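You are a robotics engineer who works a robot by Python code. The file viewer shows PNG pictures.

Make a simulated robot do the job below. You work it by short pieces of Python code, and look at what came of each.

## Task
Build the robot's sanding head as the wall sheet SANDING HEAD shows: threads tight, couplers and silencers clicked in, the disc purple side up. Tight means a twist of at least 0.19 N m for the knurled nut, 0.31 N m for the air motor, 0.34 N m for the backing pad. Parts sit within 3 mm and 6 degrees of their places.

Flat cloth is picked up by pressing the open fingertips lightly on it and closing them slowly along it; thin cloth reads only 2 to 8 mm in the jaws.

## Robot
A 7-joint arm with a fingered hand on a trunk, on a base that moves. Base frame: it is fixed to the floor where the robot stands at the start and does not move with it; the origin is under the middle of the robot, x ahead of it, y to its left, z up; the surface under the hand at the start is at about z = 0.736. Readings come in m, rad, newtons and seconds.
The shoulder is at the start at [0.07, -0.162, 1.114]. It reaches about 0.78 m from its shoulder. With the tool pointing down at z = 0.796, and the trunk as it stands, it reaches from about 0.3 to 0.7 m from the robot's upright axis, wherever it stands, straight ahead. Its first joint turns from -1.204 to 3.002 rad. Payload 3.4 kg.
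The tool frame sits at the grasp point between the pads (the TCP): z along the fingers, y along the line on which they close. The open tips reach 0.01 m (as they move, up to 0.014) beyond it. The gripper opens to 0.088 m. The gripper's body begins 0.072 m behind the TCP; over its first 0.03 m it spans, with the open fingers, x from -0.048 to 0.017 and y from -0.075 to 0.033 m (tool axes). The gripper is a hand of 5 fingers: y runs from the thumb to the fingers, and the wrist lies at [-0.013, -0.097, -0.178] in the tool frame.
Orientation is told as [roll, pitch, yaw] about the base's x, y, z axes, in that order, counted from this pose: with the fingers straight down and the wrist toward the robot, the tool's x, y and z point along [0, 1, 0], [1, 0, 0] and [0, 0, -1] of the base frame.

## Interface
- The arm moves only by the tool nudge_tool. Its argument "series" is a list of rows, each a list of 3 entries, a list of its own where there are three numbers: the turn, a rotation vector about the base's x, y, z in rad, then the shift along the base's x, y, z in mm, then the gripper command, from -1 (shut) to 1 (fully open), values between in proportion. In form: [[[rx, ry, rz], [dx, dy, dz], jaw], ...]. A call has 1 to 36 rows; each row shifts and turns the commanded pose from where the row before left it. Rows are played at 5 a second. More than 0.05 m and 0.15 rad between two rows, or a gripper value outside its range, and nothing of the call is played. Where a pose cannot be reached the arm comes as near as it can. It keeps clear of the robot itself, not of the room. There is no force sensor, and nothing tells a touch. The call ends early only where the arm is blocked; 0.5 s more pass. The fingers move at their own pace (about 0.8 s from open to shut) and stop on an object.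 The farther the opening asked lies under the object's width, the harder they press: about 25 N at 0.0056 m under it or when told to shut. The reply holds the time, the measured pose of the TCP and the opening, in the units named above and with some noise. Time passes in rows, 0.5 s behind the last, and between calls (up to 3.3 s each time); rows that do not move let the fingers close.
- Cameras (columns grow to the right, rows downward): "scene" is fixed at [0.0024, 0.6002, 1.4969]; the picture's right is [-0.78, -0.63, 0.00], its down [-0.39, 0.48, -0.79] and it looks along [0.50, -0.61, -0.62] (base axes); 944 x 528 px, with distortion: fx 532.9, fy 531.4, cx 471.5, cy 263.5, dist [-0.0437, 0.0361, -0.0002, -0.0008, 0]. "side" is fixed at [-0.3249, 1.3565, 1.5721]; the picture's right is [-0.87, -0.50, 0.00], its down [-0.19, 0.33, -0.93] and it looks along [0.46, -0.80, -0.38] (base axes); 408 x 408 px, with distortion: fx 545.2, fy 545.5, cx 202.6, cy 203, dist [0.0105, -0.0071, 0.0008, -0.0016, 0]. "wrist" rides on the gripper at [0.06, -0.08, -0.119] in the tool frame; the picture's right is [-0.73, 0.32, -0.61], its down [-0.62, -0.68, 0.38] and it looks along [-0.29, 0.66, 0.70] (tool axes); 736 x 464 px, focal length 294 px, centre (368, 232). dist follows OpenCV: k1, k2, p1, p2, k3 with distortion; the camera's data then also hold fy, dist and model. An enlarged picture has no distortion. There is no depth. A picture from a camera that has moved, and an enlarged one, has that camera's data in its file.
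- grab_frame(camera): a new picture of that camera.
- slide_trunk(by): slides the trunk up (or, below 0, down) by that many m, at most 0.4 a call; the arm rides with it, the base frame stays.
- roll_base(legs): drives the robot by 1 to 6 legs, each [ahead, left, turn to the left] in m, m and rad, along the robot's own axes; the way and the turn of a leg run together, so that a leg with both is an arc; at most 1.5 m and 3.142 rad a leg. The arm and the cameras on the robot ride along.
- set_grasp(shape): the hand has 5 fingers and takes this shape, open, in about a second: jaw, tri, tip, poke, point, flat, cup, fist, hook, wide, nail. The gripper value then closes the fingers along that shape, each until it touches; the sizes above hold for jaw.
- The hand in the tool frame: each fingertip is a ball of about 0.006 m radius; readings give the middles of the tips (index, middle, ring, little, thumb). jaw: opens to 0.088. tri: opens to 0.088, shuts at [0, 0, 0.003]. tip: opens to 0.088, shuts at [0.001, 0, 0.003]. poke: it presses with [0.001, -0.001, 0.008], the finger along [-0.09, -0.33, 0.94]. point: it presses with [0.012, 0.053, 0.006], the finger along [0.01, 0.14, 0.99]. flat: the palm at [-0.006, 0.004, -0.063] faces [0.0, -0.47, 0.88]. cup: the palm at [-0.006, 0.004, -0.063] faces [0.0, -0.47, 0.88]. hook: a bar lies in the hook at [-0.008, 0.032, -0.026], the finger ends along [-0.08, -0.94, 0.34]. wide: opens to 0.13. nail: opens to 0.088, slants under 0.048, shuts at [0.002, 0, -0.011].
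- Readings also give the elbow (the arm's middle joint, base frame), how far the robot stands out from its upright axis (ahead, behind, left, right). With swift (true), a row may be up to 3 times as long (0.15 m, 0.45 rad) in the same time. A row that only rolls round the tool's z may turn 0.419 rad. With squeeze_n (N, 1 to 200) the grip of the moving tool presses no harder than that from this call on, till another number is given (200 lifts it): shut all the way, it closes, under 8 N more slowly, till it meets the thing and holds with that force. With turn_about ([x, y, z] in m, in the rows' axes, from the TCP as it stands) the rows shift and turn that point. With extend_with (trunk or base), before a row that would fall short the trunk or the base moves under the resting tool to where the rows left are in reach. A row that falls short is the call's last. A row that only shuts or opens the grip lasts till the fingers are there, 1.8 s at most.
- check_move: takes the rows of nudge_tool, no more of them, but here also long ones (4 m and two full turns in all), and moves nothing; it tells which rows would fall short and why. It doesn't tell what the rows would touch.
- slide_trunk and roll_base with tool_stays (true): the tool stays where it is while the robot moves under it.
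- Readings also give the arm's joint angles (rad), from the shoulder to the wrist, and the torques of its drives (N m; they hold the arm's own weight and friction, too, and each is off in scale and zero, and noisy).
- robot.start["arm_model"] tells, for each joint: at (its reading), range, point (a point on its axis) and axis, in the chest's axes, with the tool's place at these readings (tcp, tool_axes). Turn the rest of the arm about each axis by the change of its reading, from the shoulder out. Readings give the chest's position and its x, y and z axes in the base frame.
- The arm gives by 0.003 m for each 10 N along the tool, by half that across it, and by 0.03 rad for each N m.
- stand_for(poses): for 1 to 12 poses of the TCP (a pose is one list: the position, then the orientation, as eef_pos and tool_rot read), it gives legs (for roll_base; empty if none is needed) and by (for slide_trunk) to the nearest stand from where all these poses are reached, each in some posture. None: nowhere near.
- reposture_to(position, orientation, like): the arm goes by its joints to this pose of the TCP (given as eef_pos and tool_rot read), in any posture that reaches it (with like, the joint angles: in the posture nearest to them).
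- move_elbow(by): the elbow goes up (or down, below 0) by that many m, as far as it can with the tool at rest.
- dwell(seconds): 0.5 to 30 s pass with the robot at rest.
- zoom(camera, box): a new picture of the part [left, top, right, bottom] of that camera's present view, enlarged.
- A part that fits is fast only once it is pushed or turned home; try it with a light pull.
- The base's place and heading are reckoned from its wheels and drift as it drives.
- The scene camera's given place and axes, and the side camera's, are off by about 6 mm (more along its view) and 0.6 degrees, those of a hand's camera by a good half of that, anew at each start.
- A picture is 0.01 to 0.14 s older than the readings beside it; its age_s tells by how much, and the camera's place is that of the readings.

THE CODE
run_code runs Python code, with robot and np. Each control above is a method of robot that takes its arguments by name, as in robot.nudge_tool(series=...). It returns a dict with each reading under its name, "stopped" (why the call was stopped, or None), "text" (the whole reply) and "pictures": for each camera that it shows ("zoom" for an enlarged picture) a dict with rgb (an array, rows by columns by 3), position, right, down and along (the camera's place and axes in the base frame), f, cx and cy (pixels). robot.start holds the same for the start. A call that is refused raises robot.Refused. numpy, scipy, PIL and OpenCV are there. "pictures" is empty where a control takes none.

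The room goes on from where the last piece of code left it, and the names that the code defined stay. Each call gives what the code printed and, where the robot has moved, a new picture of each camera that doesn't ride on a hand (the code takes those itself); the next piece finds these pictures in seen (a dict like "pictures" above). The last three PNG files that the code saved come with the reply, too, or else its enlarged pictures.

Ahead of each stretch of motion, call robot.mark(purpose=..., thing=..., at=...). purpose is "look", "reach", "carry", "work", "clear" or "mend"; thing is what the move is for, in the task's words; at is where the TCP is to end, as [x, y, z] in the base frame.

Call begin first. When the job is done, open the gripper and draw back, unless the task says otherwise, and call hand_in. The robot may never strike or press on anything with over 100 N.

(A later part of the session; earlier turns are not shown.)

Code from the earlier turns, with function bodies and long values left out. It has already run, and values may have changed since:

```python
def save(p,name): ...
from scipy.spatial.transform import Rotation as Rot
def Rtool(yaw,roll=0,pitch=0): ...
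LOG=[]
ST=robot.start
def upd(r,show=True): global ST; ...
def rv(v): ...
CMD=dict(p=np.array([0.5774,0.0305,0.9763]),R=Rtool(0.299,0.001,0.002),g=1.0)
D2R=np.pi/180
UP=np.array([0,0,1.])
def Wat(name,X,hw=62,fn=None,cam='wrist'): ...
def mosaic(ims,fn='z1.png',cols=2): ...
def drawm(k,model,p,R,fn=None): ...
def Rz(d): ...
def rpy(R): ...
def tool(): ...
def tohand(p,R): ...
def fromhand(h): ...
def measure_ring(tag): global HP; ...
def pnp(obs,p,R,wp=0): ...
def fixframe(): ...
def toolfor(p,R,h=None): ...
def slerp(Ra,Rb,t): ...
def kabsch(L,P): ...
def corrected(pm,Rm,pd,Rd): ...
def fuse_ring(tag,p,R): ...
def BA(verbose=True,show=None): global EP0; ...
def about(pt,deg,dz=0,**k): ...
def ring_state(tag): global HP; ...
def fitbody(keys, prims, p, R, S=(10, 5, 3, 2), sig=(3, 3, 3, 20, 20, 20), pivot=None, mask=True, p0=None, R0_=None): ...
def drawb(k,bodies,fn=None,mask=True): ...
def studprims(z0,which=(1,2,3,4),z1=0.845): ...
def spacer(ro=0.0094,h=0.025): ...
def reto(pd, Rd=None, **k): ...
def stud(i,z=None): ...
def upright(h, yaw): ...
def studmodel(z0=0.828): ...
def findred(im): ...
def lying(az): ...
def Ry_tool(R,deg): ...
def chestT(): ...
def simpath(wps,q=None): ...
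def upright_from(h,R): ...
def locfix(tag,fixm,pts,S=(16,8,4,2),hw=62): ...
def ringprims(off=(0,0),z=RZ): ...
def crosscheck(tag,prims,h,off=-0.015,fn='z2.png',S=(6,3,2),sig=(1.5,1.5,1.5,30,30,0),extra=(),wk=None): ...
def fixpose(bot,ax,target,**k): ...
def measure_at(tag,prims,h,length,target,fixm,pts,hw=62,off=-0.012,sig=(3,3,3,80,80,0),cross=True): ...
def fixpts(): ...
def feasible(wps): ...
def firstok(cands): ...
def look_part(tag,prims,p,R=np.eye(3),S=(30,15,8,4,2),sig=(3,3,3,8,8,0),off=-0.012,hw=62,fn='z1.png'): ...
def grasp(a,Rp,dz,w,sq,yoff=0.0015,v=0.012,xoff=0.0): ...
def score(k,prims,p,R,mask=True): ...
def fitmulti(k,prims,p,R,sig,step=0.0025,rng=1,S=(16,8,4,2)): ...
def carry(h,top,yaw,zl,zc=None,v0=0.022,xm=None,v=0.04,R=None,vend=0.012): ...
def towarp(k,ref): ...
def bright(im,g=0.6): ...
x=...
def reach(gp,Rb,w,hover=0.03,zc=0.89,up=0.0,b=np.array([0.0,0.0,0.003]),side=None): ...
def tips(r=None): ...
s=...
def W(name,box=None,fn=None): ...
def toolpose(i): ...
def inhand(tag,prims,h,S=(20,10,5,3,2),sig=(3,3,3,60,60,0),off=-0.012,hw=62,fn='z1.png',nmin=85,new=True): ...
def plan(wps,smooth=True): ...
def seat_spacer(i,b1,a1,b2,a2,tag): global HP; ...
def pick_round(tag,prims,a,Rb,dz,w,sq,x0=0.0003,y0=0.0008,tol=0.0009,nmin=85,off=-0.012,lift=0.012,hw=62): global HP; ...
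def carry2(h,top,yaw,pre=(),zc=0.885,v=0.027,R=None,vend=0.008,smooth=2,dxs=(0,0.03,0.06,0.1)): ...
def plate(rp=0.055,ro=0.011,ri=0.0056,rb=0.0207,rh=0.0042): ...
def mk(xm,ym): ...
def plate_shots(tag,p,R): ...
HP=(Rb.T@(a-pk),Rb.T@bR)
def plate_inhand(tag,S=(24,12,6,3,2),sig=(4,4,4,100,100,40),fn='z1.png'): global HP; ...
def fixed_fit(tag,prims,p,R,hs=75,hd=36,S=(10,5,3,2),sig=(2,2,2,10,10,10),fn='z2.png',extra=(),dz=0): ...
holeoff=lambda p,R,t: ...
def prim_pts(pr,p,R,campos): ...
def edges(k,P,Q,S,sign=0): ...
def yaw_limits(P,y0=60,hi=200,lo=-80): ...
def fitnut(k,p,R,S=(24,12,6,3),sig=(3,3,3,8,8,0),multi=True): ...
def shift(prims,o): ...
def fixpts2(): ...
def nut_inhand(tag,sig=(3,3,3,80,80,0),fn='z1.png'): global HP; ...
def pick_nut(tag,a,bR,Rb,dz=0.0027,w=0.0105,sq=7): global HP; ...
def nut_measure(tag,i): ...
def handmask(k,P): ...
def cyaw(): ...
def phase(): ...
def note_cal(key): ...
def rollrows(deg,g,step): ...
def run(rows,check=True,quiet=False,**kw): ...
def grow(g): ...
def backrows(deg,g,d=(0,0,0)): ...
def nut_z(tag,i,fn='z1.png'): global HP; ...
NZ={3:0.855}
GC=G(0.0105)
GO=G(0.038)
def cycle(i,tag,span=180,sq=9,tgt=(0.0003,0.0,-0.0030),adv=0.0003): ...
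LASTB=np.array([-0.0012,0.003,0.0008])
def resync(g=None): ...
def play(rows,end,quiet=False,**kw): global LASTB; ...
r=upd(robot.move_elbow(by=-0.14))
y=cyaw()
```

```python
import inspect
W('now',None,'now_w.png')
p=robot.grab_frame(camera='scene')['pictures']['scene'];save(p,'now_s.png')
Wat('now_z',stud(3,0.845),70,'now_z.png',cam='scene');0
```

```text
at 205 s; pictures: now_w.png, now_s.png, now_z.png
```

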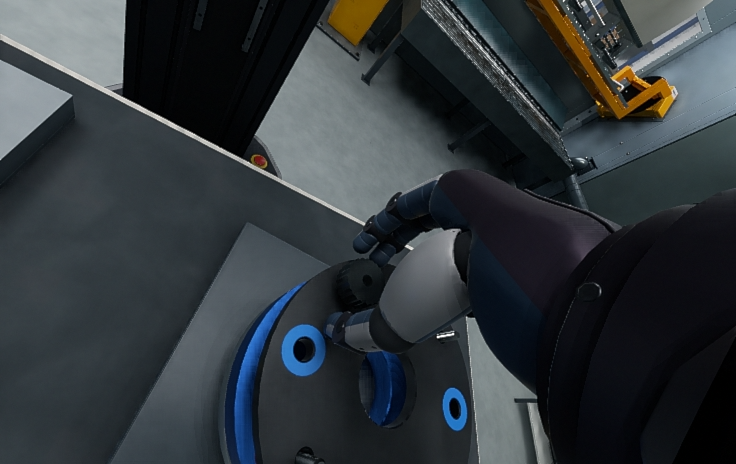

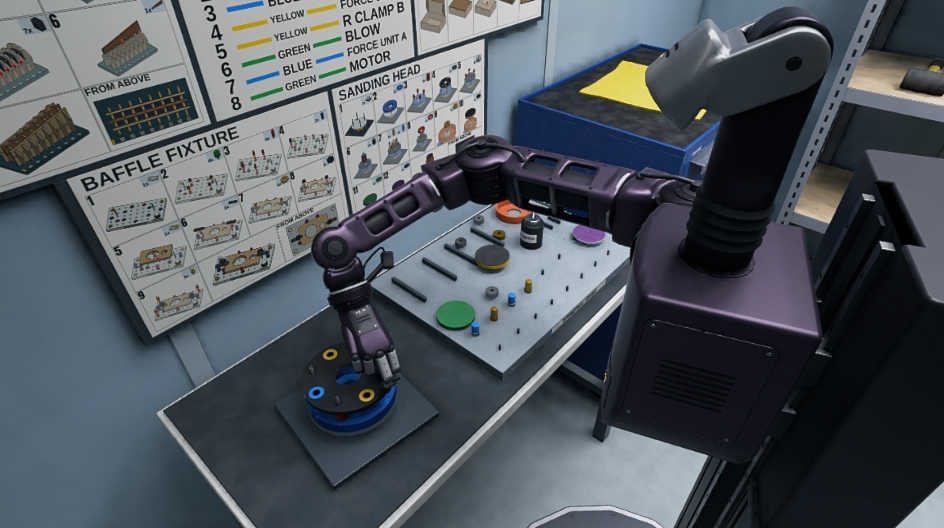

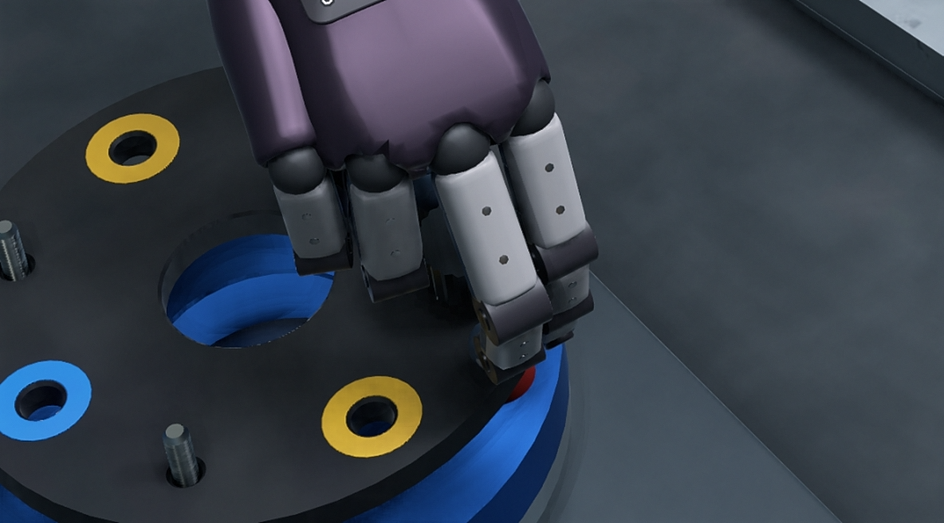

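```python
robot.mark(purpose='work',thing='knurled nut',at=[0.471,0.263,0.848])
run(grow(GC)+rollrows(-145,GC,0.28),squeeze_n=9);nut_z('n3_a',3)
for k in range(3):
    d=cycle(3,'n3_b%d'%k,span=145);print('descent %.2f'%d)
```

```text
t208.5 pos [0.4717, 0.2645, 0.8501] yaw 15.0 dp [0.9 5.4 1.8] dr [-3.  0.  0.] w 0.0172 q [1.76, 0.32, -2.09, 2.1, 0.84, -1.32, 2.03] tq [8.94, 0.88, 3.71, -0.49, 0.05, -0.83, -0.17]
cam fix [-0.2  1.2 -0.5  1.8 -2.5  8. ] 0.76 865 [0.08 0.04 0.16 0.97 0.92 0.52]
nut 3 top 0.8526 gap 1.98 xy [0.1 0.3] world phase 13.5 hand [ 0.3  0.3 -3.2] ph 13.2 [90, 97] [[7.4, 13.8, 3.1], [-6.3, 14.9, 4.3], [1.2, -16.5, 1.1]]
t216.1 pos [0.4715, 0.2642, 0.8497] yaw 14.9 dp [0.7 5.1 1.5] dr [ 1. -2. -2.] w 0.0172 q [1.75, 0.33, -2.08, 2.11, 0.84, -1.33, 2.03] tq [9.04, -0.01, 4.23, -0.53, -0.17, -0.33, -0.08]
cam fix [-0.2  0.4 -0.2 -1.8 -2.3  6.7] 0.76 849 [0.08 0.03 0.14 0.94 0.86 0.54]
nut 3 top 0.8522 gap 1.54 xy [0.1 0.3] world phase 7.4 hand [ 0.7  0.6 -3.2] ph 7.1 [96, 103] [[9.1, 14.3, 3.6], [-7.5, 14.9, 3.5], [-0.2, -16.2, 1.9]]
descent 0.44
t223.6 pos [0.4712, 0.2643, 0.8499] yaw 14.9 dp [0.4 5.2 1.8] dr [ 1. -2. -2.] w 0.0182 q [1.77, 0.33, -2.09, 2.11, 0.85, -1.32, 2.04] tq [8.92, 1.35, 4.9, -0.29, -0.28, -0.47, -0.09]
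cam fix [-0.1  0.2 -0.  -3.3 -1.1  4.6] 0.75 878 [0.08 0.04 0.14 0.9  0.83 0.52]
nut 3 top 0.8517 gap 1.06 xy [0.1 0.3] world phase 0.1 hand [ 0.8  0.8 -2.5] ph 14.9 [91, 99] [[7.8, 14.5, 2.6], [-7.5, 14.9, 3.5], [0.7, -16.4, 2.7]]
descent 0.48
t231.3 pos [0.4698, 0.263, 0.8481] yaw 14.8 dp [-1.   3.9  0.9] dr [-4. -5. -3.] w 0.019 q [1.74, 0.33, -2.07, 2.11, 0.82, -1.34, 2.03] tq [9.0, 0.97, 3.68, -0.89, -0.04, -0.91, -0.09]
cam fix [ 0.7  2.1  0.3  1.7 -1.8  6.3] 0.75 878 [0.08 0.04 0.15 0.92 0.9  0.51]
nut 3 top 0.8514 gap 0.70 xy [0.1 0.3] world phase 7.8 hand [ 0.7  1.3 -3. ] ph 7.7 [95, 102] [[7.7, 16.6, 2.6], [-6.9, 16.1, 3.4], [1.0, -15.7, 2.3]]
descent 0.37
at 231 s; pictures: scene, side, z1.png
```

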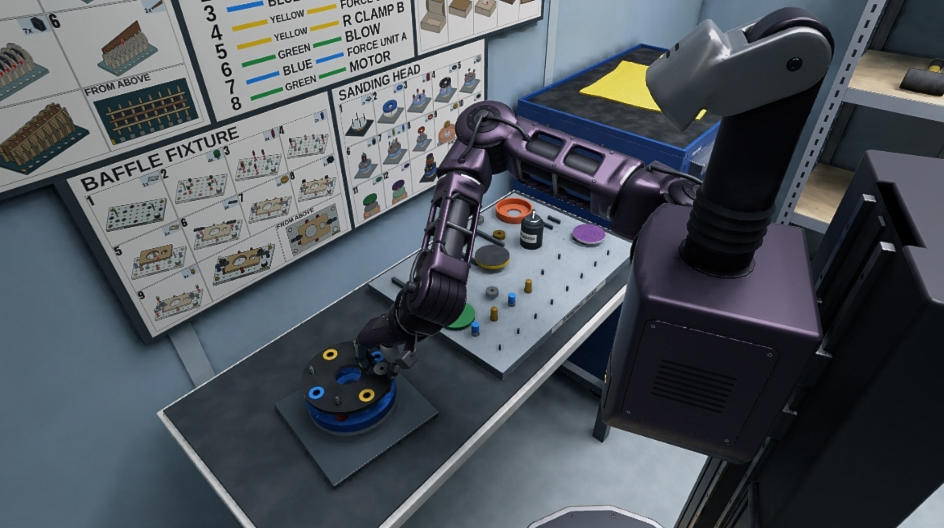

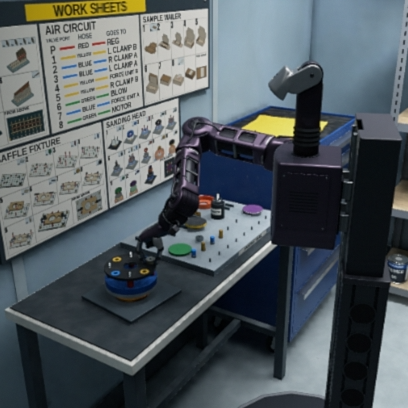

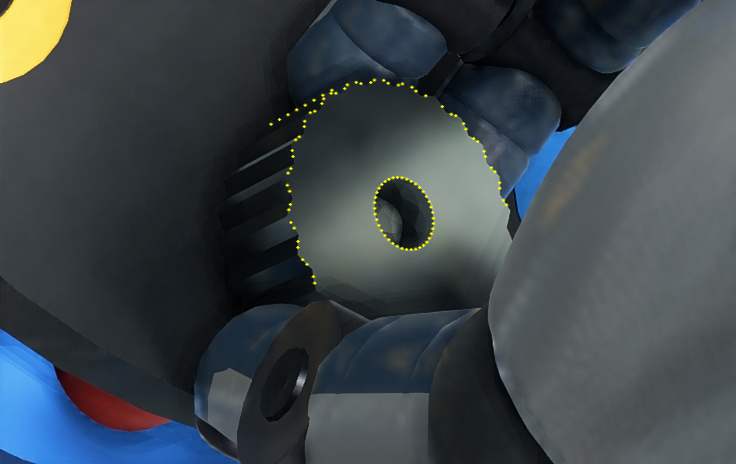

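```python
r=robot.grab_frame(camera='side');print([k for k in r]);print(r['text'][:600])
am=robot.start['arm_model'];print(am)
```

```text
['stopped', 'text', 'taken', 'pictures']
taken
{'at': [1.26484, 1.18316, -1.04249, 2.09387, 1.10183, -1.41389, 0.85347], 'range': [[-1.15192, 2.96706], [-0.40143, 2.56563], [-2.56563, 2.56563], [0.03491, 2.51327], [-2.86234, 2.86234], [-1.41372, 1.41372], [-3.00197, 3.00197]], 'point': [[0.0694, -0.0928, 0.0002], [0.0694, -0.1594, 0.0004], [0.1028, -0.2452, -0.01], [0.2069, -0.4361, -0.0273], [0.2799, -0.392, -0.0047], [0.3885, -0.2596, 0.0421], [0.4217, -0.2597, -0.0018]], 'axis': [[0.0, -1.0, 0.0021], [-0.3007, -0.002, -0.9537], [0.3606, -0.926, -0.1118], [-0.1853, -0.1886, 0.9644], [0.6118, 0.7459, 0.2634], [0.6023, -0.6551, 0.4563], [0.6022, -0.0024, -0.7984]], 'slides': [False, False, False, False, False, False, False], 'tcp': [0.4855, -0.2476, -0.1358], 'tool_axes': [[-0.0009, 1.0, -0.0037], [1.0, 0.0009, 0.0005], [0.0005, -0.0037, -1.0]]}
at 231 s; pictures: none, as the robot has not moved
```

```python
d=cycle(3,'n3_c',span=145,sq=22);print('descent %.2f'%d)
```

```text
t238.7 pos [0.4701, 0.2629, 0.8484] yaw 15.0 dp [-0.7  3.8  1.4] dr [ 2. -5.  0.] w 0.0196 q [1.71, 0.35, -2.03, 2.11, 0.82, -1.36, 2.0] tq [9.69, 2.61, 4.18, -0.58, -0.36, -1.05, -0.14]
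cam fix [ 0.4  0.4  0.4  1.8 -1.9  2.3] 0.74 892 [0.08 0.04 0.14 0.89 0.83 0.51]
nut 3 top 0.8509 gap 0.23 xy [0.1 0.3] world phase 10.4 hand [ 0.5  1.  -3.4] ph 10.2 [89, 92] [[6.9, 13.9, 3.0], [-8.4, 15.4, 3.3], [1.6, -15.2, 2.4]]
descent 0.47
at 239 s; pictures: scene, side, z1.png
```

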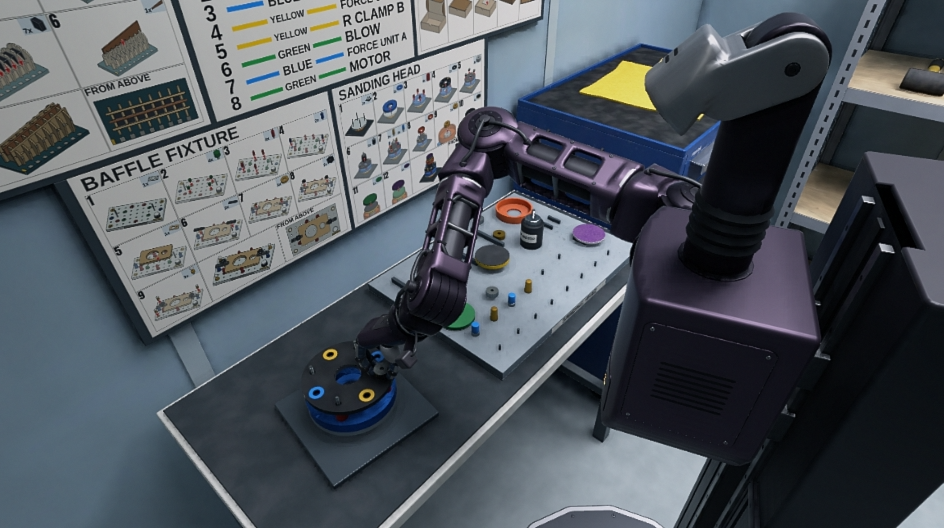

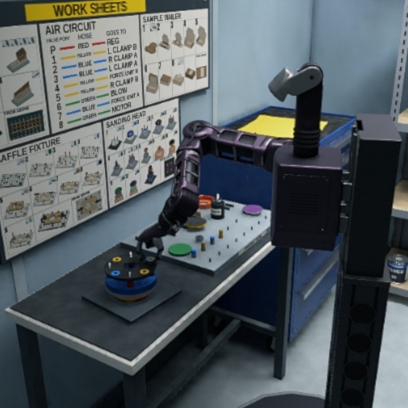

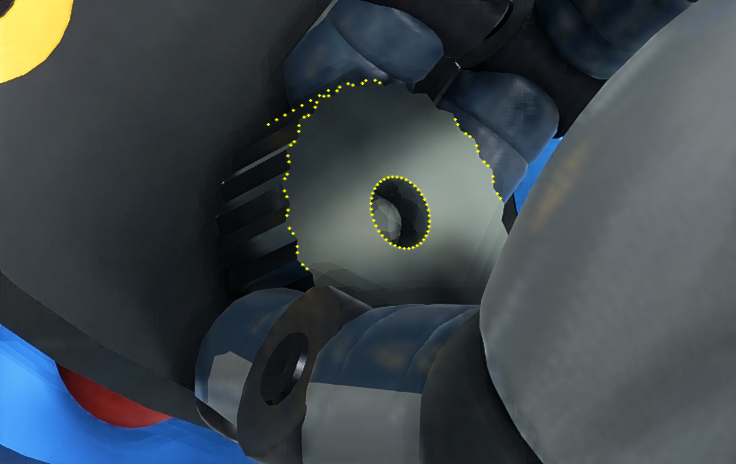

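```python
d=cycle(3,'n3_d',span=145,sq=22);print('descent %.2f'%d)
```

```text
t246.0 pos [0.4701, 0.2632, 0.8483] yaw 14.7 dp [-0.7  4.1  1.2] dr [ 5. -4. -6.] w 0.0153 q [1.74, 0.33, -2.09, 2.11, 0.82, -1.32, 2.05] tq [9.41, 1.23, 3.92, -0.67, -0.02, -1.11, -0.18]
cam fix [ 0.8  0.5 -0.1  0.9 -2.2  4.2] 0.75 894 [0.08 0.04 0.15 0.93 0.88 0.5 ]
nut 3 top 0.8505 gap -0.12 xy [0.1 0.3] world phase 2.5 hand [ 0.3  1.1 -2.9] ph 2.6 [87, 97] [[8.0, 14.1, 3.8], [-7.5, 14.2, 2.7], [-0.6, -15.1, 1.8]]
descent 0.34
at 246 s; pictures: scene, side, z1.png
```

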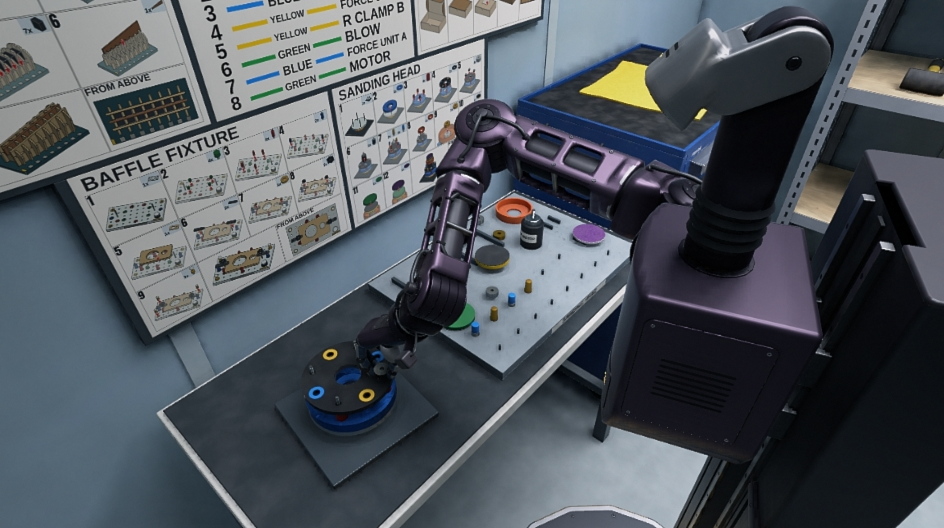

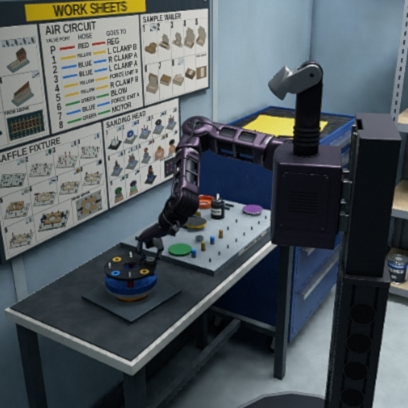

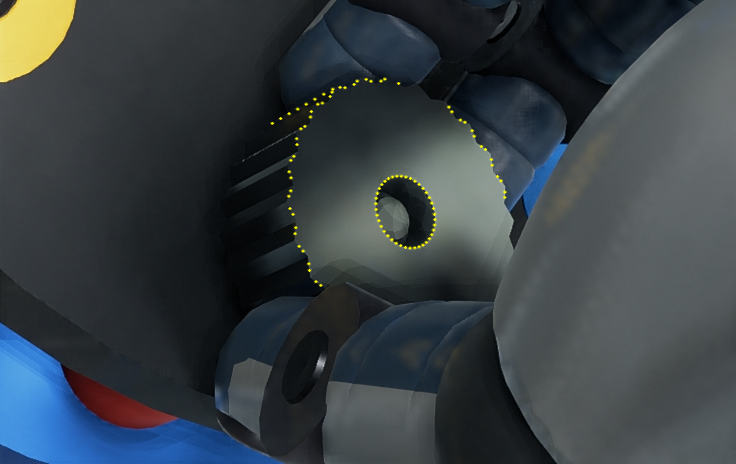

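```python
d=cycle(3,'n3_e',span=145,sq=22);print('descent %.2f'%d)
```

```text
t253.6 pos [0.4695, 0.2651, 0.8483] yaw 15.0 dp [-1.3  6.   1.7] dr [ -3. -10.   0.] w 0.0157 q [1.71, 0.35, -2.04, 2.11, 0.82, -1.37, 2.0] tq [9.42, 3.14, 2.91, -1.44, -0.05, -1.63, -0.09]
cam fix [ 0.2  1.1  0.1  1.6 -0.8  2.3] 0.74 886 [0.08 0.04 0.14 0.9  0.82 0.53]
nut 3 top 0.8501 gap -0.56 xy [0.1 0.5] world phase 4.9 hand [-1.   1.  -2.6] ph 4.7 [87, 93] [[7.4, 13.0, 3.2], [-7.4, 15.3, 2.8], [-2.8, -15.0, 2.1]]
descent 0.45
at 254 s; pictures: scene, side, z1.png
```

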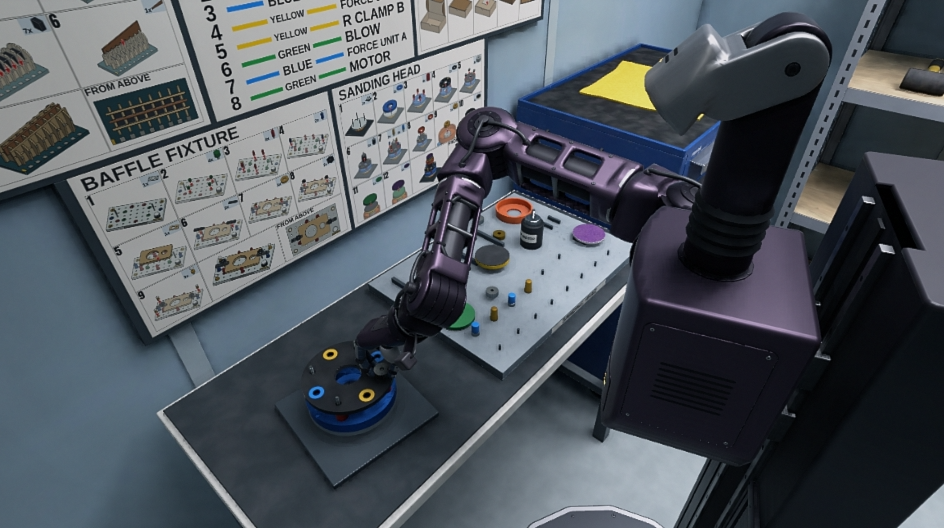

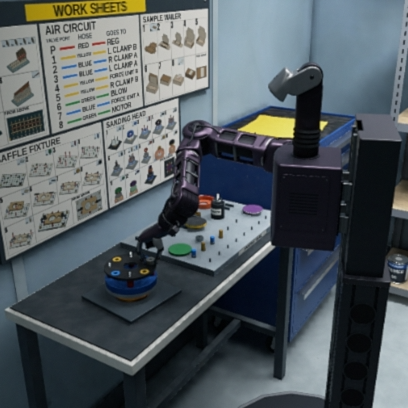

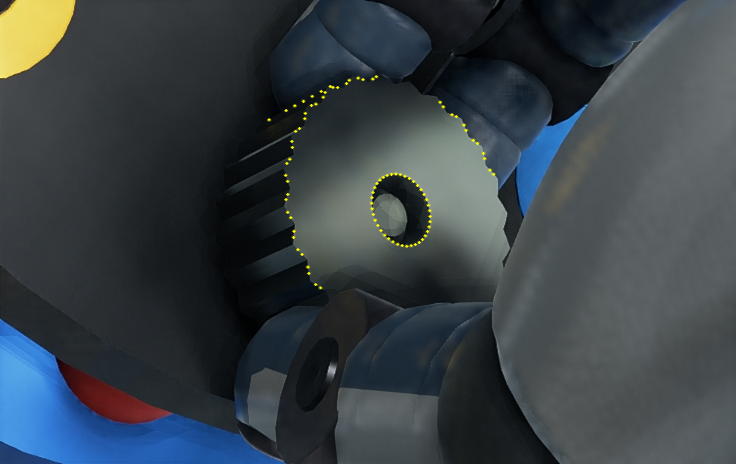

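```python
d=cycle(3,'n3_f',span=70,sq=22);print('descent %.2f'%d)
mosaic([drawb(k,[]) for k in ['n3_d','n3_e','n3_f']],'z2.png')
```

```text
t258.8 pos [0.4701, 0.2632, 0.8473] yaw 15.2 dp [-0.7  4.1  1.4] dr [-1. -2.  4.] w 0.0126 q [1.71, 0.35, -2.05, 2.1, 0.82, -1.35, 2.0] tq [8.84, 2.47, 4.41, -0.67, -0.3, -0.87, 0.01]
cam fix [-0.8  1.7  0.4  0.8 -0.5  6.6] 0.72 853 [0.08 0.03 0.15 0.95 0.83 0.57]
nut 3 top 0.8499 gap -0.73 xy [0.1 0.5] world phase 0.5 hand [-0.9  0.9 -3.1] ph 14.8 [76, 79] [[8.9, 9.1, 3.2], [-9.4, 12.8, 2.6], [-5.7, -13.1, 1.2]]
descent 0.17
at 259 s; pictures: scene, side, z1.png, z2.png
```

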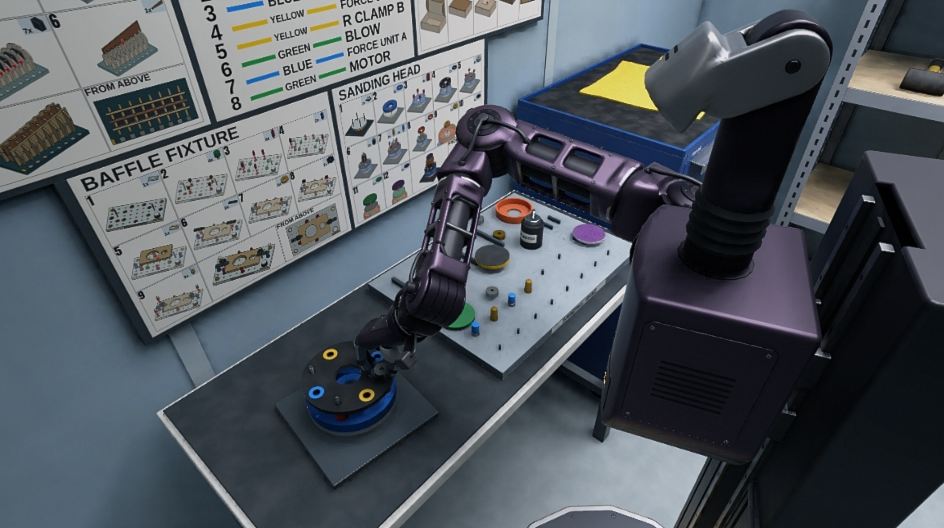

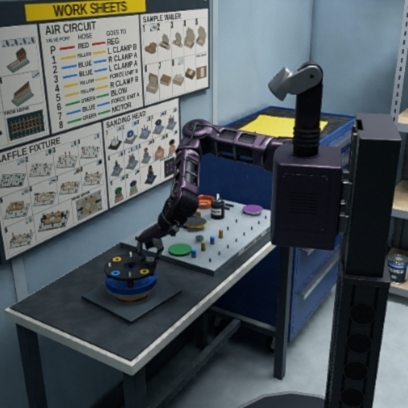

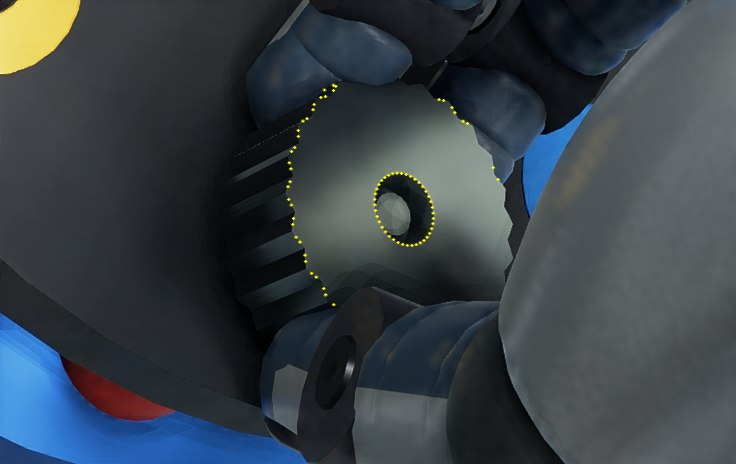

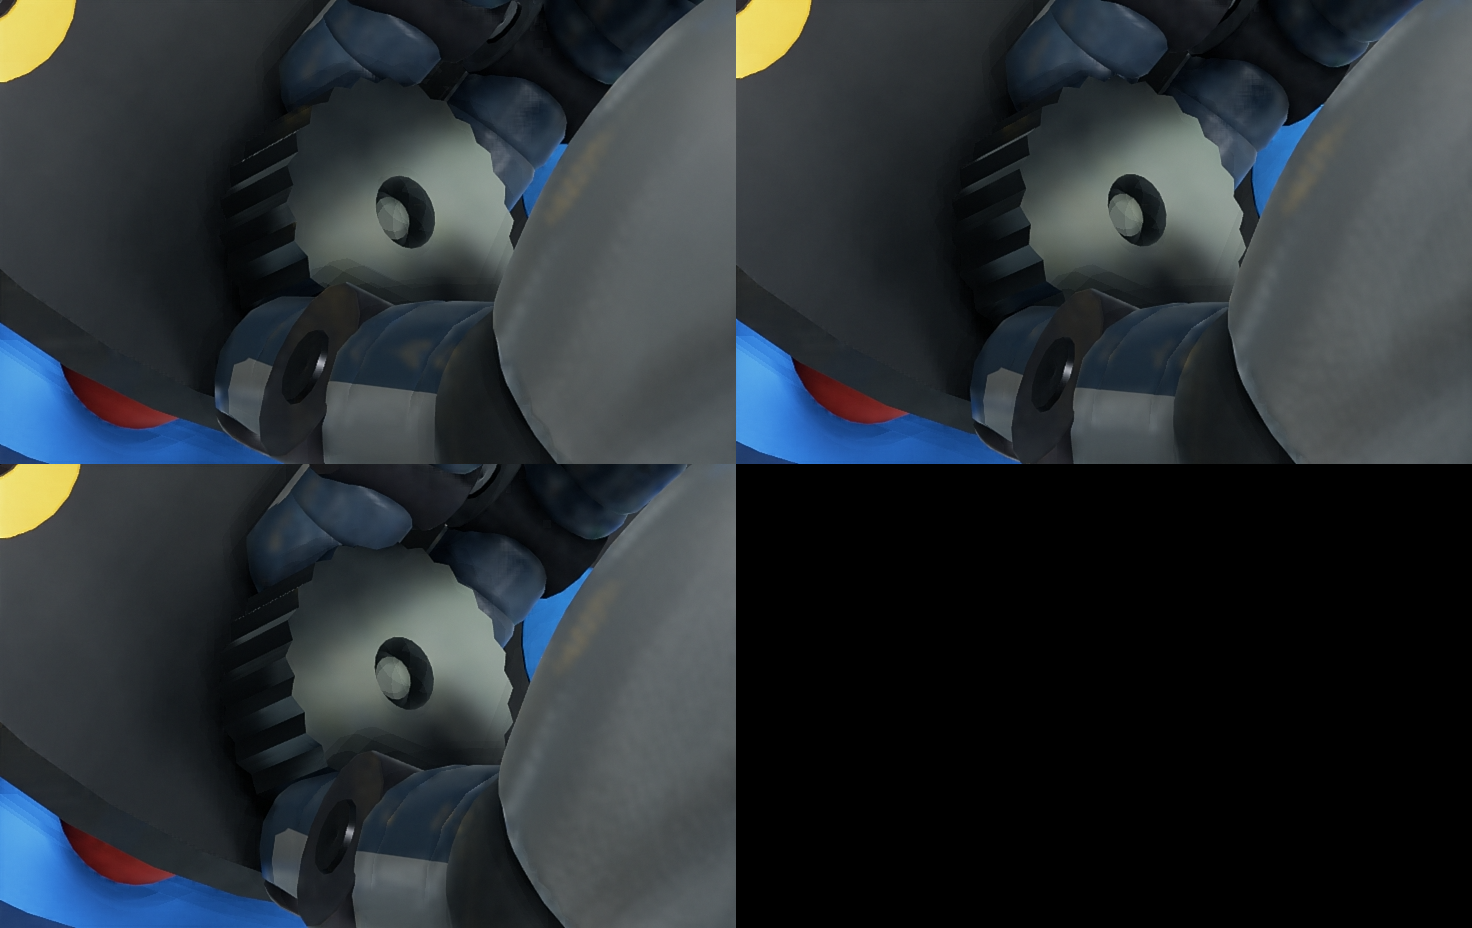

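```python
def tq(n=4):
    T=[];F=[];Y=[]
    for _ in range(n):
        r=robot.dwell(seconds=0.5);upd(r,False);T.append(r['joint torques']);F.append(np.array(r['fingertips'])[[0,1,4]]);Y.append(r['tool_rot'][2])
    T=np.array(T);print('tq',T.mean(0).round(3),'sd',T.std(0,ddof=1).round(3),'tips',(np.mean(F,0)*1000).round(1).tolist(),'sd',(np.std(F,0,ddof=1).mean()*1000).round(2),'w',r['width'],'yaw',np.round(np.array(Y)/D2R,2));return T.mean(0)
T1=tq(4)
```

```text
tq [ 8.22  -2.305  5.468  0.38  -0.208  0.705  0.085] sd [0.085 0.482 0.101 0.185 0.09  0.163 0.006] tips [[7.9, 13.0, 4.0], [-7.4, 11.0, 3.0], [-1.4, -13.9, 2.1]] sd 0.51 w 0.0129 yaw [14.84 14.73 14.9  14.67]
at 261 s; pictures: scene, side
```

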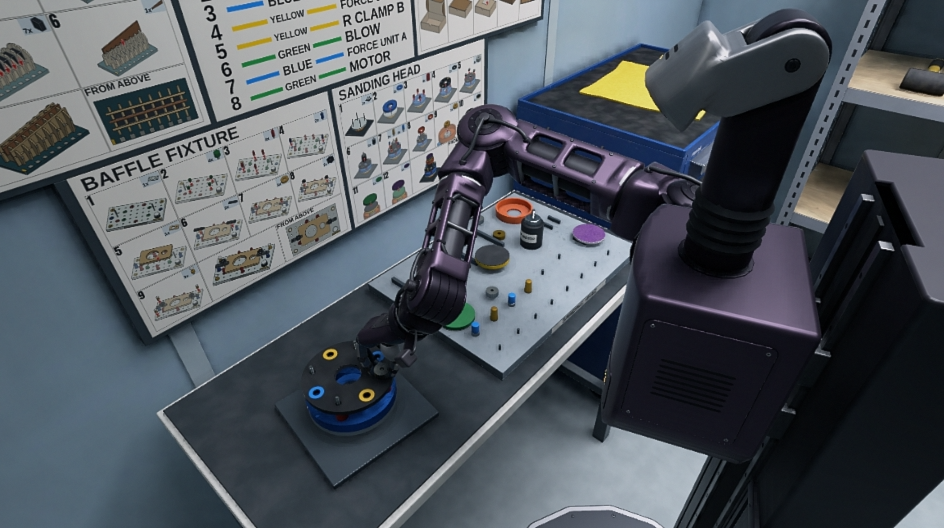

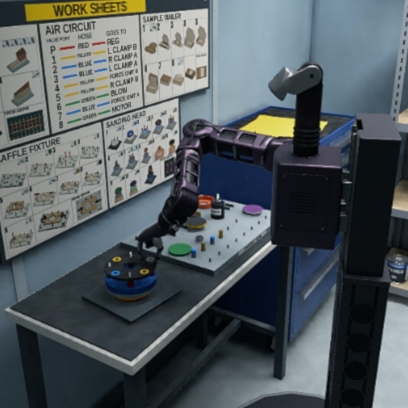

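```python
nut_z('n3_g',3);print(ST['eef_pos'],CMD['p'])
for l in LOG[-16:]: print(l['clock'],l['eef_pos'],np.round(l['tool_rot'],3),l['width'],l['joint torques'],np.round(l['joint angles'],2))
```

```text
cam fix [-0.5  1.4 -0.4  1.1 -0.5  4.2] 0.73 886 [0.08 0.03 0.15 0.93 0.87 0.53]
nut 3 top 0.8500 gap -0.67 xy [0.1 0.5] world phase 0.9 hand [ 3.1 -0.1 -2.7] ph 1.0 [87, 98] [[8.1, 12.5, 3.9], [-6.7, 10.6, 2.4], [-0.6, -14.4, 2.2]]
[0.4722, 0.2608, 0.8477] [0.4708 0.2591 0.8459]
198.2 [0.4707, 0.263, 0.8504] [-0.002 -0.006 -0.523] 0.0192 [8.4, 2.3, 2.94, -0.62, 0.24, -0.87, -0.11] [ 1.9  -0.01 -2.24  1.85  1.39 -1.41  2.66]
201.5 [0.4695, 0.2619, 0.8488] [-0.002 -0.001  1.524] 0.038 [8.85, 0.5, 3.74, -1.72, 0.04, 0.43, -0.09] [ 2.03  0.32 -2.56  1.92  1.58 -0.04  0.27]
202.8 [0.4696, 0.2621, 0.8491] [-0.002  0.001  1.522] 0.038 [8.75, -0.81, 5.03, -0.52, -0.07, 0.6, -0.07] [ 1.66  0.62 -1.98  1.92  1.43 -0.57  0.13]
204.7 [0.4706, 0.2629, 0.8494] [ 0.    -0.004  2.787] 0.038 [10.5, 0.33, 4.97, -0.3, 0.35, -0.07, -0.04] [ 1.54  0.34 -1.81  1.31  2.27 -1.34 -1.69]
208.5 [0.4717, 0.2645, 0.8501] [-0.003  0.001  0.262] 0.0172 [8.94, 0.88, 3.71, -0.49, 0.05, -0.83, -0.17] [ 1.76  0.32 -2.09  2.1   0.84 -1.32  2.03]
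216.1 [0.4715, 0.2642, 0.8497] [ 0.    -0.002  0.26 ] 0.0172 [9.04, -0.01, 4.23, -0.53, -0.17, -0.33, -0.08] [ 1.75  0.33 -2.08  2.11  0.84 -1.33  2.03]
223.6 [0.4712, 0.2643, 0.8499] [ 0.    -0.002  0.26 ] 0.0182 [8.92, 1.35, 4.9, -0.29, -0.28, -0.47, -0.09] [ 1.77  0.33 -2.09  2.11  0.85 -1.32  2.04]
231.3 [0.4698, 0.263, 0.8481] [-0.005 -0.004  0.259] 0.019 [9.0, 0.97, 3.68, -0.89, -0.04, -0.91, -0.09] [ 1.74  0.33 -2.07  2.11  0.82 -1.34  2.03]
238.7 [0.4701, 0.2629, 0.8484] [ 0.001 -0.005  0.262] 0.0196 [9.69, 2.61, 4.18, -0.58, -0.36, -1.05, -0.14] [ 1.71  0.35 -2.03  2.11  0.82 -1.36  2.  ]
246.0 [0.4701, 0.2632, 0.8483] [ 0.004 -0.005  0.256] 0.0153 [9.41, 1.23, 3.92, -0.67, -0.02, -1.11, -0.18] [ 1.74  0.33 -2.09  2.11  0.82 -1.32  2.05]
253.6 [0.4695, 0.2651, 0.8483] [-0.006 -0.009  0.262] 0.0157 [9.42, 3.14, 2.91, -1.44, -0.05, -1.63, -0.09] [ 1.71  0.35 -2.04  2.11  0.82 -1.37  2.  ]
258.8 [0.4701, 0.2632, 0.8473] [-0.002 -0.002  0.266] 0.0126 [8.84, 2.47, 4.41, -0.67, -0.3, -0.87, 0.01] [ 1.71  0.35 -2.05  2.1   0.82 -1.35  2.  ]
259.3 [0.4723, 0.2609, 0.8477] [ 0.001 -0.006  0.259] 0.0129 [8.3, -2.72, 5.37, 0.33, -0.08, 0.56, 0.09] [ 1.72  0.35 -2.05  2.11  0.82 -1.35  2.  ]
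259.8 [0.472, 0.2612, 0.8477] [-0.001 -0.004  0.257] 0.0137 [8.1, -2.42, 5.41, 0.14, -0.28, 0.59, 0.08] [ 1.72  0.35 -2.05  2.11  0.82 -1.36  2.  ]
260.3 [0.472, 0.2613, 0.8477] [-0.002 -0.004  0.26 ] 0.0129 [8.23, -1.61, 5.49, 0.52, -0.21, 0.76, 0.08] [ 1.72  0.35 -2.05  2.11  0.82 -1.35  2.  ]
260.8 [0.4722, 0.2608, 0.8477] [-0.002 -0.004  0.256] 0.0129 [8.25, -2.47, 5.6, 0.53, -0.26, 0.91, 0.09] [ 1.72  0.35 -2.05  2.11  0.82 -1.36  2.  ]
at 261 s; pictures: z1.png
```

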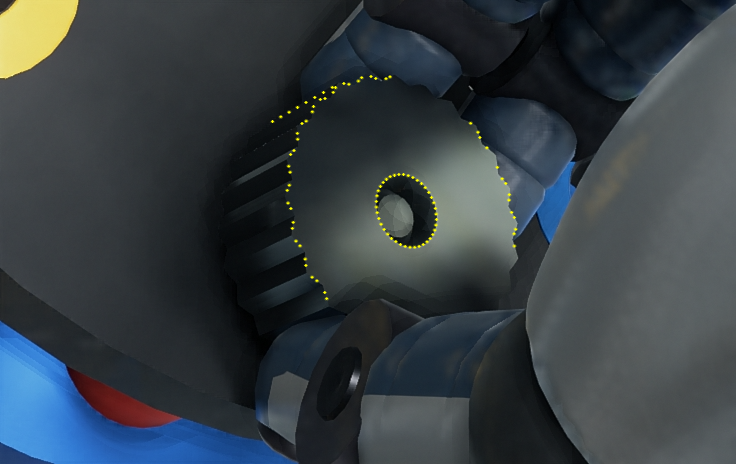

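```python
AM=robot.start['arm_model'];Q0=np.array(AM['at']);AP=np.array(AM['point']);AA=np.array(AM['axis']);AA=AA/np.linalg.norm(AA,axis=1)[:,None]
def fk(l):
    q=np.array(l['joint angles']);Rc=np.array(l['chest axes']).T;R=Rc.copy();t=np.array(l['chest position'],float);P=[];A=[];Rs=[]
    for i in range(7):
        P.append(R@AP[i]+t);A.append(R@AA[i]);Ri=rv(AA[i]*(q[i]-Q0[i]));t=t+R@(AP[i]-Ri@AP[i]);R=R@Ri;Rs.append(R.copy())
    return np.array(P),np.array(A),Rs,R@np.array(AM['tcp'])+t,R@np.array(AM['tool_axes']).T
def greg(l):
    P,A,Rs,tcp,_=fk(l);Y=np.zeros((7,28))
    for k in range(7):
        for j in range(k+1):
            c=np.cross(UP,A[j])  # torque to hold = a.(r x up) = r.(up x a)
            Y[j,4*k]=(P[k]-P[j])@c;Y[j,4*k+1:4*k+4]=Rs[k].T@c
    return Y
def jac(l):
    P,A,_,tcp,_=fk(l);return np.c_[np.cross(A,tcp-P),A]   # tau = J @ (force,moment the tool puts on the world)
LL=[l for l in LOG if 'joint torques' in l];print(len(LL),len(LOG))
print(np.array([ (fk(l)[3]-l['eef_pos'])*1000 for l in LL[-5:]]).round(1))
Ys=np.array([greg(l) for l in LL]);Ts=np.array([l['joint torques'] for l in LL]);Qs=np.array([l['joint angles'] for l in LL])
dq=np.vstack([np.zeros(7),np.diff(Qs,axis=0)]);sg=np.zeros_like(dq)
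for i in range(1,len(LL)): sg[i]=np.where(abs(dq[i])>0.01,np.sign(dq[i]),sg[i-1])
free=np.array([l['width']>0.03 and l['clock']>0 for l in LL]);print(free.sum())
def fitg(use,fr=True):
    s=np.ones(7);sd=np.array([.3,.4,.3,.3,.15,.15,.03]);w=np.ones((len(LL),7))*use[:,None]
    for it in range(15):
        Am=np.concatenate([Ys*s[None,:,None],np.tile(np.eye(7),(len(LL),1,1)),sg[:,:,None]*np.eye(7)[None]*fr],2)
        Wt=(w/sd).ravel();x=np.linalg.lstsq(np.vstack([Am.reshape(-1,42)*Wt[:,None],np.eye(42)*0.02]),np.r_[Ts.ravel()*Wt,np.zeros(42)],rcond=None)[0]
        res=Ts-Am@x;sd=1.48*np.median(abs(res[use]),0);w=use[:,None]/np.sqrt(1+((res/sd)**2).mean(1,keepdims=True)/3)
        g=Ys@x[:28]
        for j in range(7):
            gc=g[:,j]-g[use,j].mean();s[j]+=((w[:,j]**2*gc*res[:,j]).sum()/sd[j]**2-(s[j]-1)/0.05**2)/((w[:,j]**2*gc*gc).sum()/sd[j]**2+1/0.05**2)
    return x,s,sd,res
x,s,sd,res=fitg(np.array([l['clock']<185 or f for l,f in zip(LL,free)]));print(s.round(3),sd.round(3),x[28:35].round(2),x[35:].round(3))
for l,r in list(zip(LL,res))[-24:]: print(l['clock'],l['width'],r.round(2))
```

```text
111 111
[[-0.5  2.3  0.4]
 [-0.5  1.8  0.5]
 [-0.8  2.1  0.7]
 [-1.1  2.   0.3]
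 [-1.   2.   0.4]]
47
Traceback (most recent call last):
  File "code103", line 32, in <module>
    x,s,sd,res=fitg(np.array([l['clock']<185 or f for l,f in zip(LL,free)]));print(s.round(3),sd.round(3),x[28:35].round(2),x[35:].round(3))
               ~~~~^^^^^^^^^^^^^^^^^^^^^^^^^^^^^^^^^^^^^^^^^^^^^^^^^^^^^^^^^
  File "code103", line 30, in fitg
    gc=g[:,j]-g[use,j].mean();s[j]+=((w[:,j]**2*gc*res[:,j]).sum()/sd[j]**2-(s[j]-1)/0.05**2)/((w[:,j]**2*gc*gc).sum()/sd[j]**2+1/0.05**2)
                                      ~^^^^^
IndexError: index 1 is out of bounds for axis 1 with size 1
at 261 s; pictures: none, as the robot has not moved
```

```python
def fitg(use,fr=True):
    s=np.ones(7);sd=np.array([.3,.4,.3,.3,.15,.15,.03]);w=np.ones((len(LL),7))*use[:,None]
    for it in range(25):
        Am=np.concatenate([Ys*s[None,:,None],np.tile(np.eye(7),(len(LL),1,1)),sg[:,:,None]*np.eye(7)[None]*fr],2)
        Wt=(w/sd).ravel();x=np.linalg.lstsq(np.vstack([Am.reshape(-1,42)*Wt[:,None],np.eye(42)*0.02]),np.r_[Ts.ravel()*Wt,np.zeros(42)],rcond=None)[0]
        res=Ts-Am@x;sd=1.48*np.median(abs(res[use]),0);w=np.ones((1,7))*use[:,None]/np.sqrt(1+((res/sd)**2).mean(1,keepdims=True)/3)
        g=Ys@x[:28]
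        if it==24: break
        for j in range(7):
            gc=g[:,j]-g[use,j].mean();s[j]+=((w[:,j]**2*gc*res[:,j]).sum()/sd[j]**2-(s[j]-1)/0.05**2)/((w[:,j]**2*gc*gc).sum()/sd[j]**2+1/0.05**2)
    return x,s,sd,res
use=np.array([l['clock']<185 or f for l,f in zip(LL,free)])
for fr in (True,False):
    x,s,sd,res=fitg(use,fr);print(s.round(3),sd.round(3),x[28:35].round(2),x[35:].round(3))
for l,r in list(zip(LL,res))[-24:]: print(l['clock'],l['width'],r.round(2))
```

```text
[0.674 1.29  1.011 0.919 0.987 1.002 0.999] [0.396 0.794 0.163 0.242 0.062 0.079 0.029] [ 0.28  0.39 -0.41 -0.3  -0.06  0.05 -0.08] [ 0.081 -0.036  0.014 -0.025 -0.001  0.013 -0.001]
[0.671 1.299 1.007 0.92  0.985 1.002 0.999] [0.352 0.798 0.168 0.235 0.062 0.092 0.028] [ 0.31  0.4  -0.4  -0.29 -0.06  0.06 -0.08] [-0. -0.  0. -0. -0.  0. -0.]
174.6 0.0188 [-0.54  0.07 -0.3   0.48  0.03 -0.19  0.05]
175.1 0.019 [-1.22 -1.09 -1.3  -0.49 -0.44  0.06  0.  ]
176.6 0.019 [-0.49  0.61 -1.35 -0.26 -0.24 -0.33 -0.01]
178.2 0.0198 [-0.32  1.62 -0.8  -1.34 -0.09 -0.95 -0.07]
179.9 0.0195 [-1.05  1.2  -1.68  1.08  0.86 -0.09 -0.16]
181.4 0.0184 [-0.72 -1.4  -0.5   0.65  0.57  0.05 -0.11]
185.8 0.0384 [-0.22 -0.66 -0.05 -0.15 -0.07 -0.06 -0.02]
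189.9 0.0185 [ 0.33  0.31  0.21  0.52  0.33 -0.23 -0.06]
198.2 0.0192 [-0.4   0.01 -0.48  0.77  0.43 -0.38 -0.04]
201.5 0.038 [-0.21  0.13  0.2  -0.13  0.03 -0.06 -0.02]
202.8 0.038 [-0.19 -1.   -0.35 -0.22 -0.07  0.09  0.  ]
204.7 0.038 [ 0.24 -0.07  0.13  0.2  -0.03  0.03  0.03]
208.5 0.0172 [ 0.21  0.18 -0.73  0.02  0.4  -0.57 -0.1 ]
216.1 0.0172 [ 0.32 -0.68 -0.24 -0.05  0.18 -0.08 -0.01]
223.6 0.0182 [ 0.21  0.64  0.46  0.25  0.07 -0.22 -0.02]
231.3 0.019 [ 0.28  0.32 -0.8  -0.46  0.31 -0.66 -0.02]
238.7 0.0196 [ 0.98  2.02 -0.4  -0.23 -0.   -0.81 -0.07]
246.0 0.0153 [ 0.69  0.55 -0.52 -0.22  0.33 -0.85 -0.11]
253.6 0.0157 [ 0.7   2.52 -1.66 -1.08  0.31 -1.39 -0.02]
258.8 0.0126 [ 0.11  1.86 -0.14 -0.3   0.06 -0.63  0.08]
259.3 0.0129 [-0.43 -3.3   0.82  0.7   0.28  0.8   0.16]
259.8 0.0137 [-0.63 -3.    0.86  0.51  0.08  0.83  0.15]
260.3 0.0129 [-0.5  -2.19  0.94  0.89  0.15  1.    0.15]
260.8 0.0129 [-0.48 -3.05  1.05  0.9   0.1   1.15  0.16]
at 261 s; pictures: none, as the robot has not moved
```

```python
GX,GS,GSD=x.copy(),s.copy(),sd.copy()
def wrench(ls,mxy=0.04,show=True,base=None):
    if isinstance(ls,dict): ls=[ls]
    H=[];b=[]
    for l in ls:
        r=np.array(l['joint torques'])-(GS*(greg(l)@GX[:28])+GX[28:35])
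        H.append(jac(l));b.append(r)
    H=np.mean(H,0)/GSD[:,None];b=np.mean(b,0)/GSD
    Pm=np.diag(1/np.array([30,30,30,mxy,mxy,2.]));A=np.vstack([H,Pm]);w=np.linalg.lstsq(A,np.r_[b,np.zeros(6)],rcond=None)[0];cv=np.sqrt(np.diag(np.linalg.inv(A.T@A)))
    tR=fk(ls[-1])[4];ft=tR.T@w[:3]
    if show: print('t%.1f'%ls[-1]['clock'],'F',w[:3].round(1),'tool',ft.round(1),'twist cw %.2f'%(-w[5]),'+-',cv[[0,1,2,5]].round(2))
    return w
for l in LL[-24:]: wrench(l)
wrench(LL[-4:]);0
```

```text
t174.6 F [-1.  -0.6 -0.5] tool [1.1 0.4 0.5] twist cw 0.02 +- [0.37 0.53 0.52 0.04]
t175.1 F [ 0.6  0.2 -4.1] tool [-0.4 -0.4  4.2] twist cw 0.05 +- [0.37 0.53 0.52 0.04]
t176.6 F [ 0.9 -1.1 -2.8] tool [-0.7 -1.2  2.8] twist cw 0.06 +- [0.38 0.74 0.7  0.05]
t178.2 F [ 2.6 -3.3 -0.8] tool [-4.  -1.3  0.8] twist cw 0.09 +- [0.41 0.74 0.75 0.04]
t179.9 F [-2.3 -3.5 -2.1] tool [-3.  -2.8  2.1] twist cw -0.04 +- [0.46 0.48 0.69 0.04]
t181.4 F [-2.  -1.7 -1.1] tool [-2.4 -0.9  1.1] twist cw -0.01 +- [0.41 0.37 0.67 0.04]
t185.8 F [ 0.2 -0.2 -0.2] tool [ 0.1 -0.2  0.2] twist cw -0.03 +- [0.39 0.49 0.54 0.04]
t189.9 F [-2.  -1.4  2.4] tool [-2.2 -1.  -2.4] twist cw 0.00 +- [0.41 0.37 0.67 0.04]
t198.2 F [-1.4 -2.4  0.8] tool [-2.8  0.  -0.8] twist cw 0.04 +- [0.4  0.37 0.67 0.04]
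t201.5 F [ 0.2  0.5 -0.4] tool [-0.2  0.5  0.4] twist cw -0.01 +- [0.53 0.91 1.15 0.04]
t202.8 F [ 0.5  1.6 -2. ] tool [-0.4  1.6  2. ] twist cw 0.02 +- [0.4  0.81 0.77 0.05]
t204.7 F [ 0.1 -0.   0.3] tool [-0.  -0.1 -0.3] twist cw 0.03 +- [0.39 0.46 0.53 0.04]
t208.5 F [-0.4 -3.8  1.4] tool [-3.5 -1.3 -1.4] twist cw 0.02 +- [0.46 0.5  0.72 0.04]
t216.1 F [-0.4 -0.9  0.3] tool [-0.8 -0.6 -0.3] twist cw 0.03 +- [0.46 0.5  0.71 0.04]
t223.6 F [-1.1 -1.4  2.6] tool [-1.1 -1.4 -2.6] twist cw 0.02 +- [0.46 0.5  0.71 0.04]
t231.3 F [ 0.7 -3.3  0.7] tool [-3.3 -0.2 -0.7] twist cw 0.11 +- [0.46 0.5  0.71 0.04]
t238.7 F [ 1.1 -3.7  2.7] tool [-3.9  0.2 -2.7] twist cw 0.02 +- [0.46 0.5  0.7  0.04]
t246.0 F [-0.  -4.7  3.1] tool [-4.6 -1.2 -3.1] twist cw 0.03 +- [0.46 0.5  0.72 0.04]
t253.6 F [ 2.9 -5.9  0.8] tool [-6.4  1.3 -0.7] twist cw 0.19 +- [0.46 0.5  0.7  0.04]
t258.8 F [ 0.7 -2.2  1.7] tool [-2.3  0.1 -1.6] twist cw 0.17 +- [0.46 0.5  0.71 0.04]
t259.3 F [-3.4  2.7 -0.2] tool [ 3.4 -2.6  0.2] twist cw 0.13 +- [0.46 0.5  0.7  0.04]
t259.8 F [-2.4  3.5 -1. ] tool [ 4.  -1.5  1. ] twist cw 0.08 +- [0.46 0.5  0.7  0.04]
t260.3 F [-3.3  3.6 -0.7] tool [ 4.3 -2.3  0.6] twist cw 0.07 +- [0.46 0.5  0.7  0.04]
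t260.8 F [-3.4  4.4 -1. ] tool [ 5.1 -2.2  1. ] twist cw 0.05 +- [0.46 0.5  0.7  0.04]
t260.8 F [-3.1  3.5 -0.7] tool [ 4.2 -2.1  0.7] twist cw 0.08 +- [0.46 0.5  0.7  0.04]
at 261 s; pictures: none, as the robot has not moved
```

```python
def ph_now(tag,i):
    a=nut_z(tag,i);wrench(LOG[-1]);return a
run(backrows(75,GO,(0,0,0))+grow(-1)+rollrows(-25,-1,0.2),squeeze_n=30);ph_now('n3_h',3)
run(rollrows(-20,-1,0.2));ph_now('n3_i',3)
mosaic([drawb(k,[]) for k in ['n3_h','n3_i']],'z2.png')
```

```text
t266.1 pos [0.4683, 0.2636, 0.8474] yaw 65.2 dp [-2.5  4.5  1.5] dr [ 0. -4.  4.] w 0.0159 q [1.67, 0.6, -2.02, 2.06, 0.89, -0.72, 0.97] tq [9.99, 3.83, 5.54, -2.35, -0.68, -0.62, -0.09]
cam fix [ 1.8 -0.5 -1.1 -0.4  5.6  2.7] 0.75 593 [0.09 0.11 0.15 0.97 1.6  0.71]
nut 3 top 0.8507 gap 0.01 xy [-0.1  0.2] world phase 0.8 hand [-1.8  1.6 -3.1] ph 10.5 [70, 84] [[7.4, 12.7, 2.7], [-9.0, 14.6, 2.9], [-5.8, -14.3, 1.9]]
t266.1 F [ 4.6 -2.9  2.4] tool [-5.4 -0.7 -2.4] twist cw 0.17 +- [0.41 0.82 0.83 0.04]
t267.2 pos [0.4687, 0.2641, 0.8475] yaw 45.6 dp [-2.1  5.   1.6] dr [ 1. -1. 10.] w 0.0152 q [1.6, 0.55, -1.94, 2.12, 0.74, -1.04, 1.38] tq [10.07, 3.55, 4.95, -1.8, -0.51, -1.48, -0.02]
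cam fix [ 1.3  0.3 -0.1  1.8  4.1  2.6] 0.77 635 [0.13 0.07 0.22 1.78 1.5  0.71]
nut 3 top 0.8503 gap -0.33 xy [-0.1  0.4] world phase 5.6 hand [-1.4  1.8 -3. ] ph 4.8 [84, 89] [[9.3, 11.5, 2.9], [-9.8, 15.2, 2.8], [-5.8, -14.3, 1.9]]
t267.2 F [ 3.5 -6.6  3.9] tool [-7.1 -2.3 -3.9] twist cw 0.33 +- [0.43 0.68 0.75 0.04]
at 267 s; pictures: scene, side, z1.png, z2.png
```

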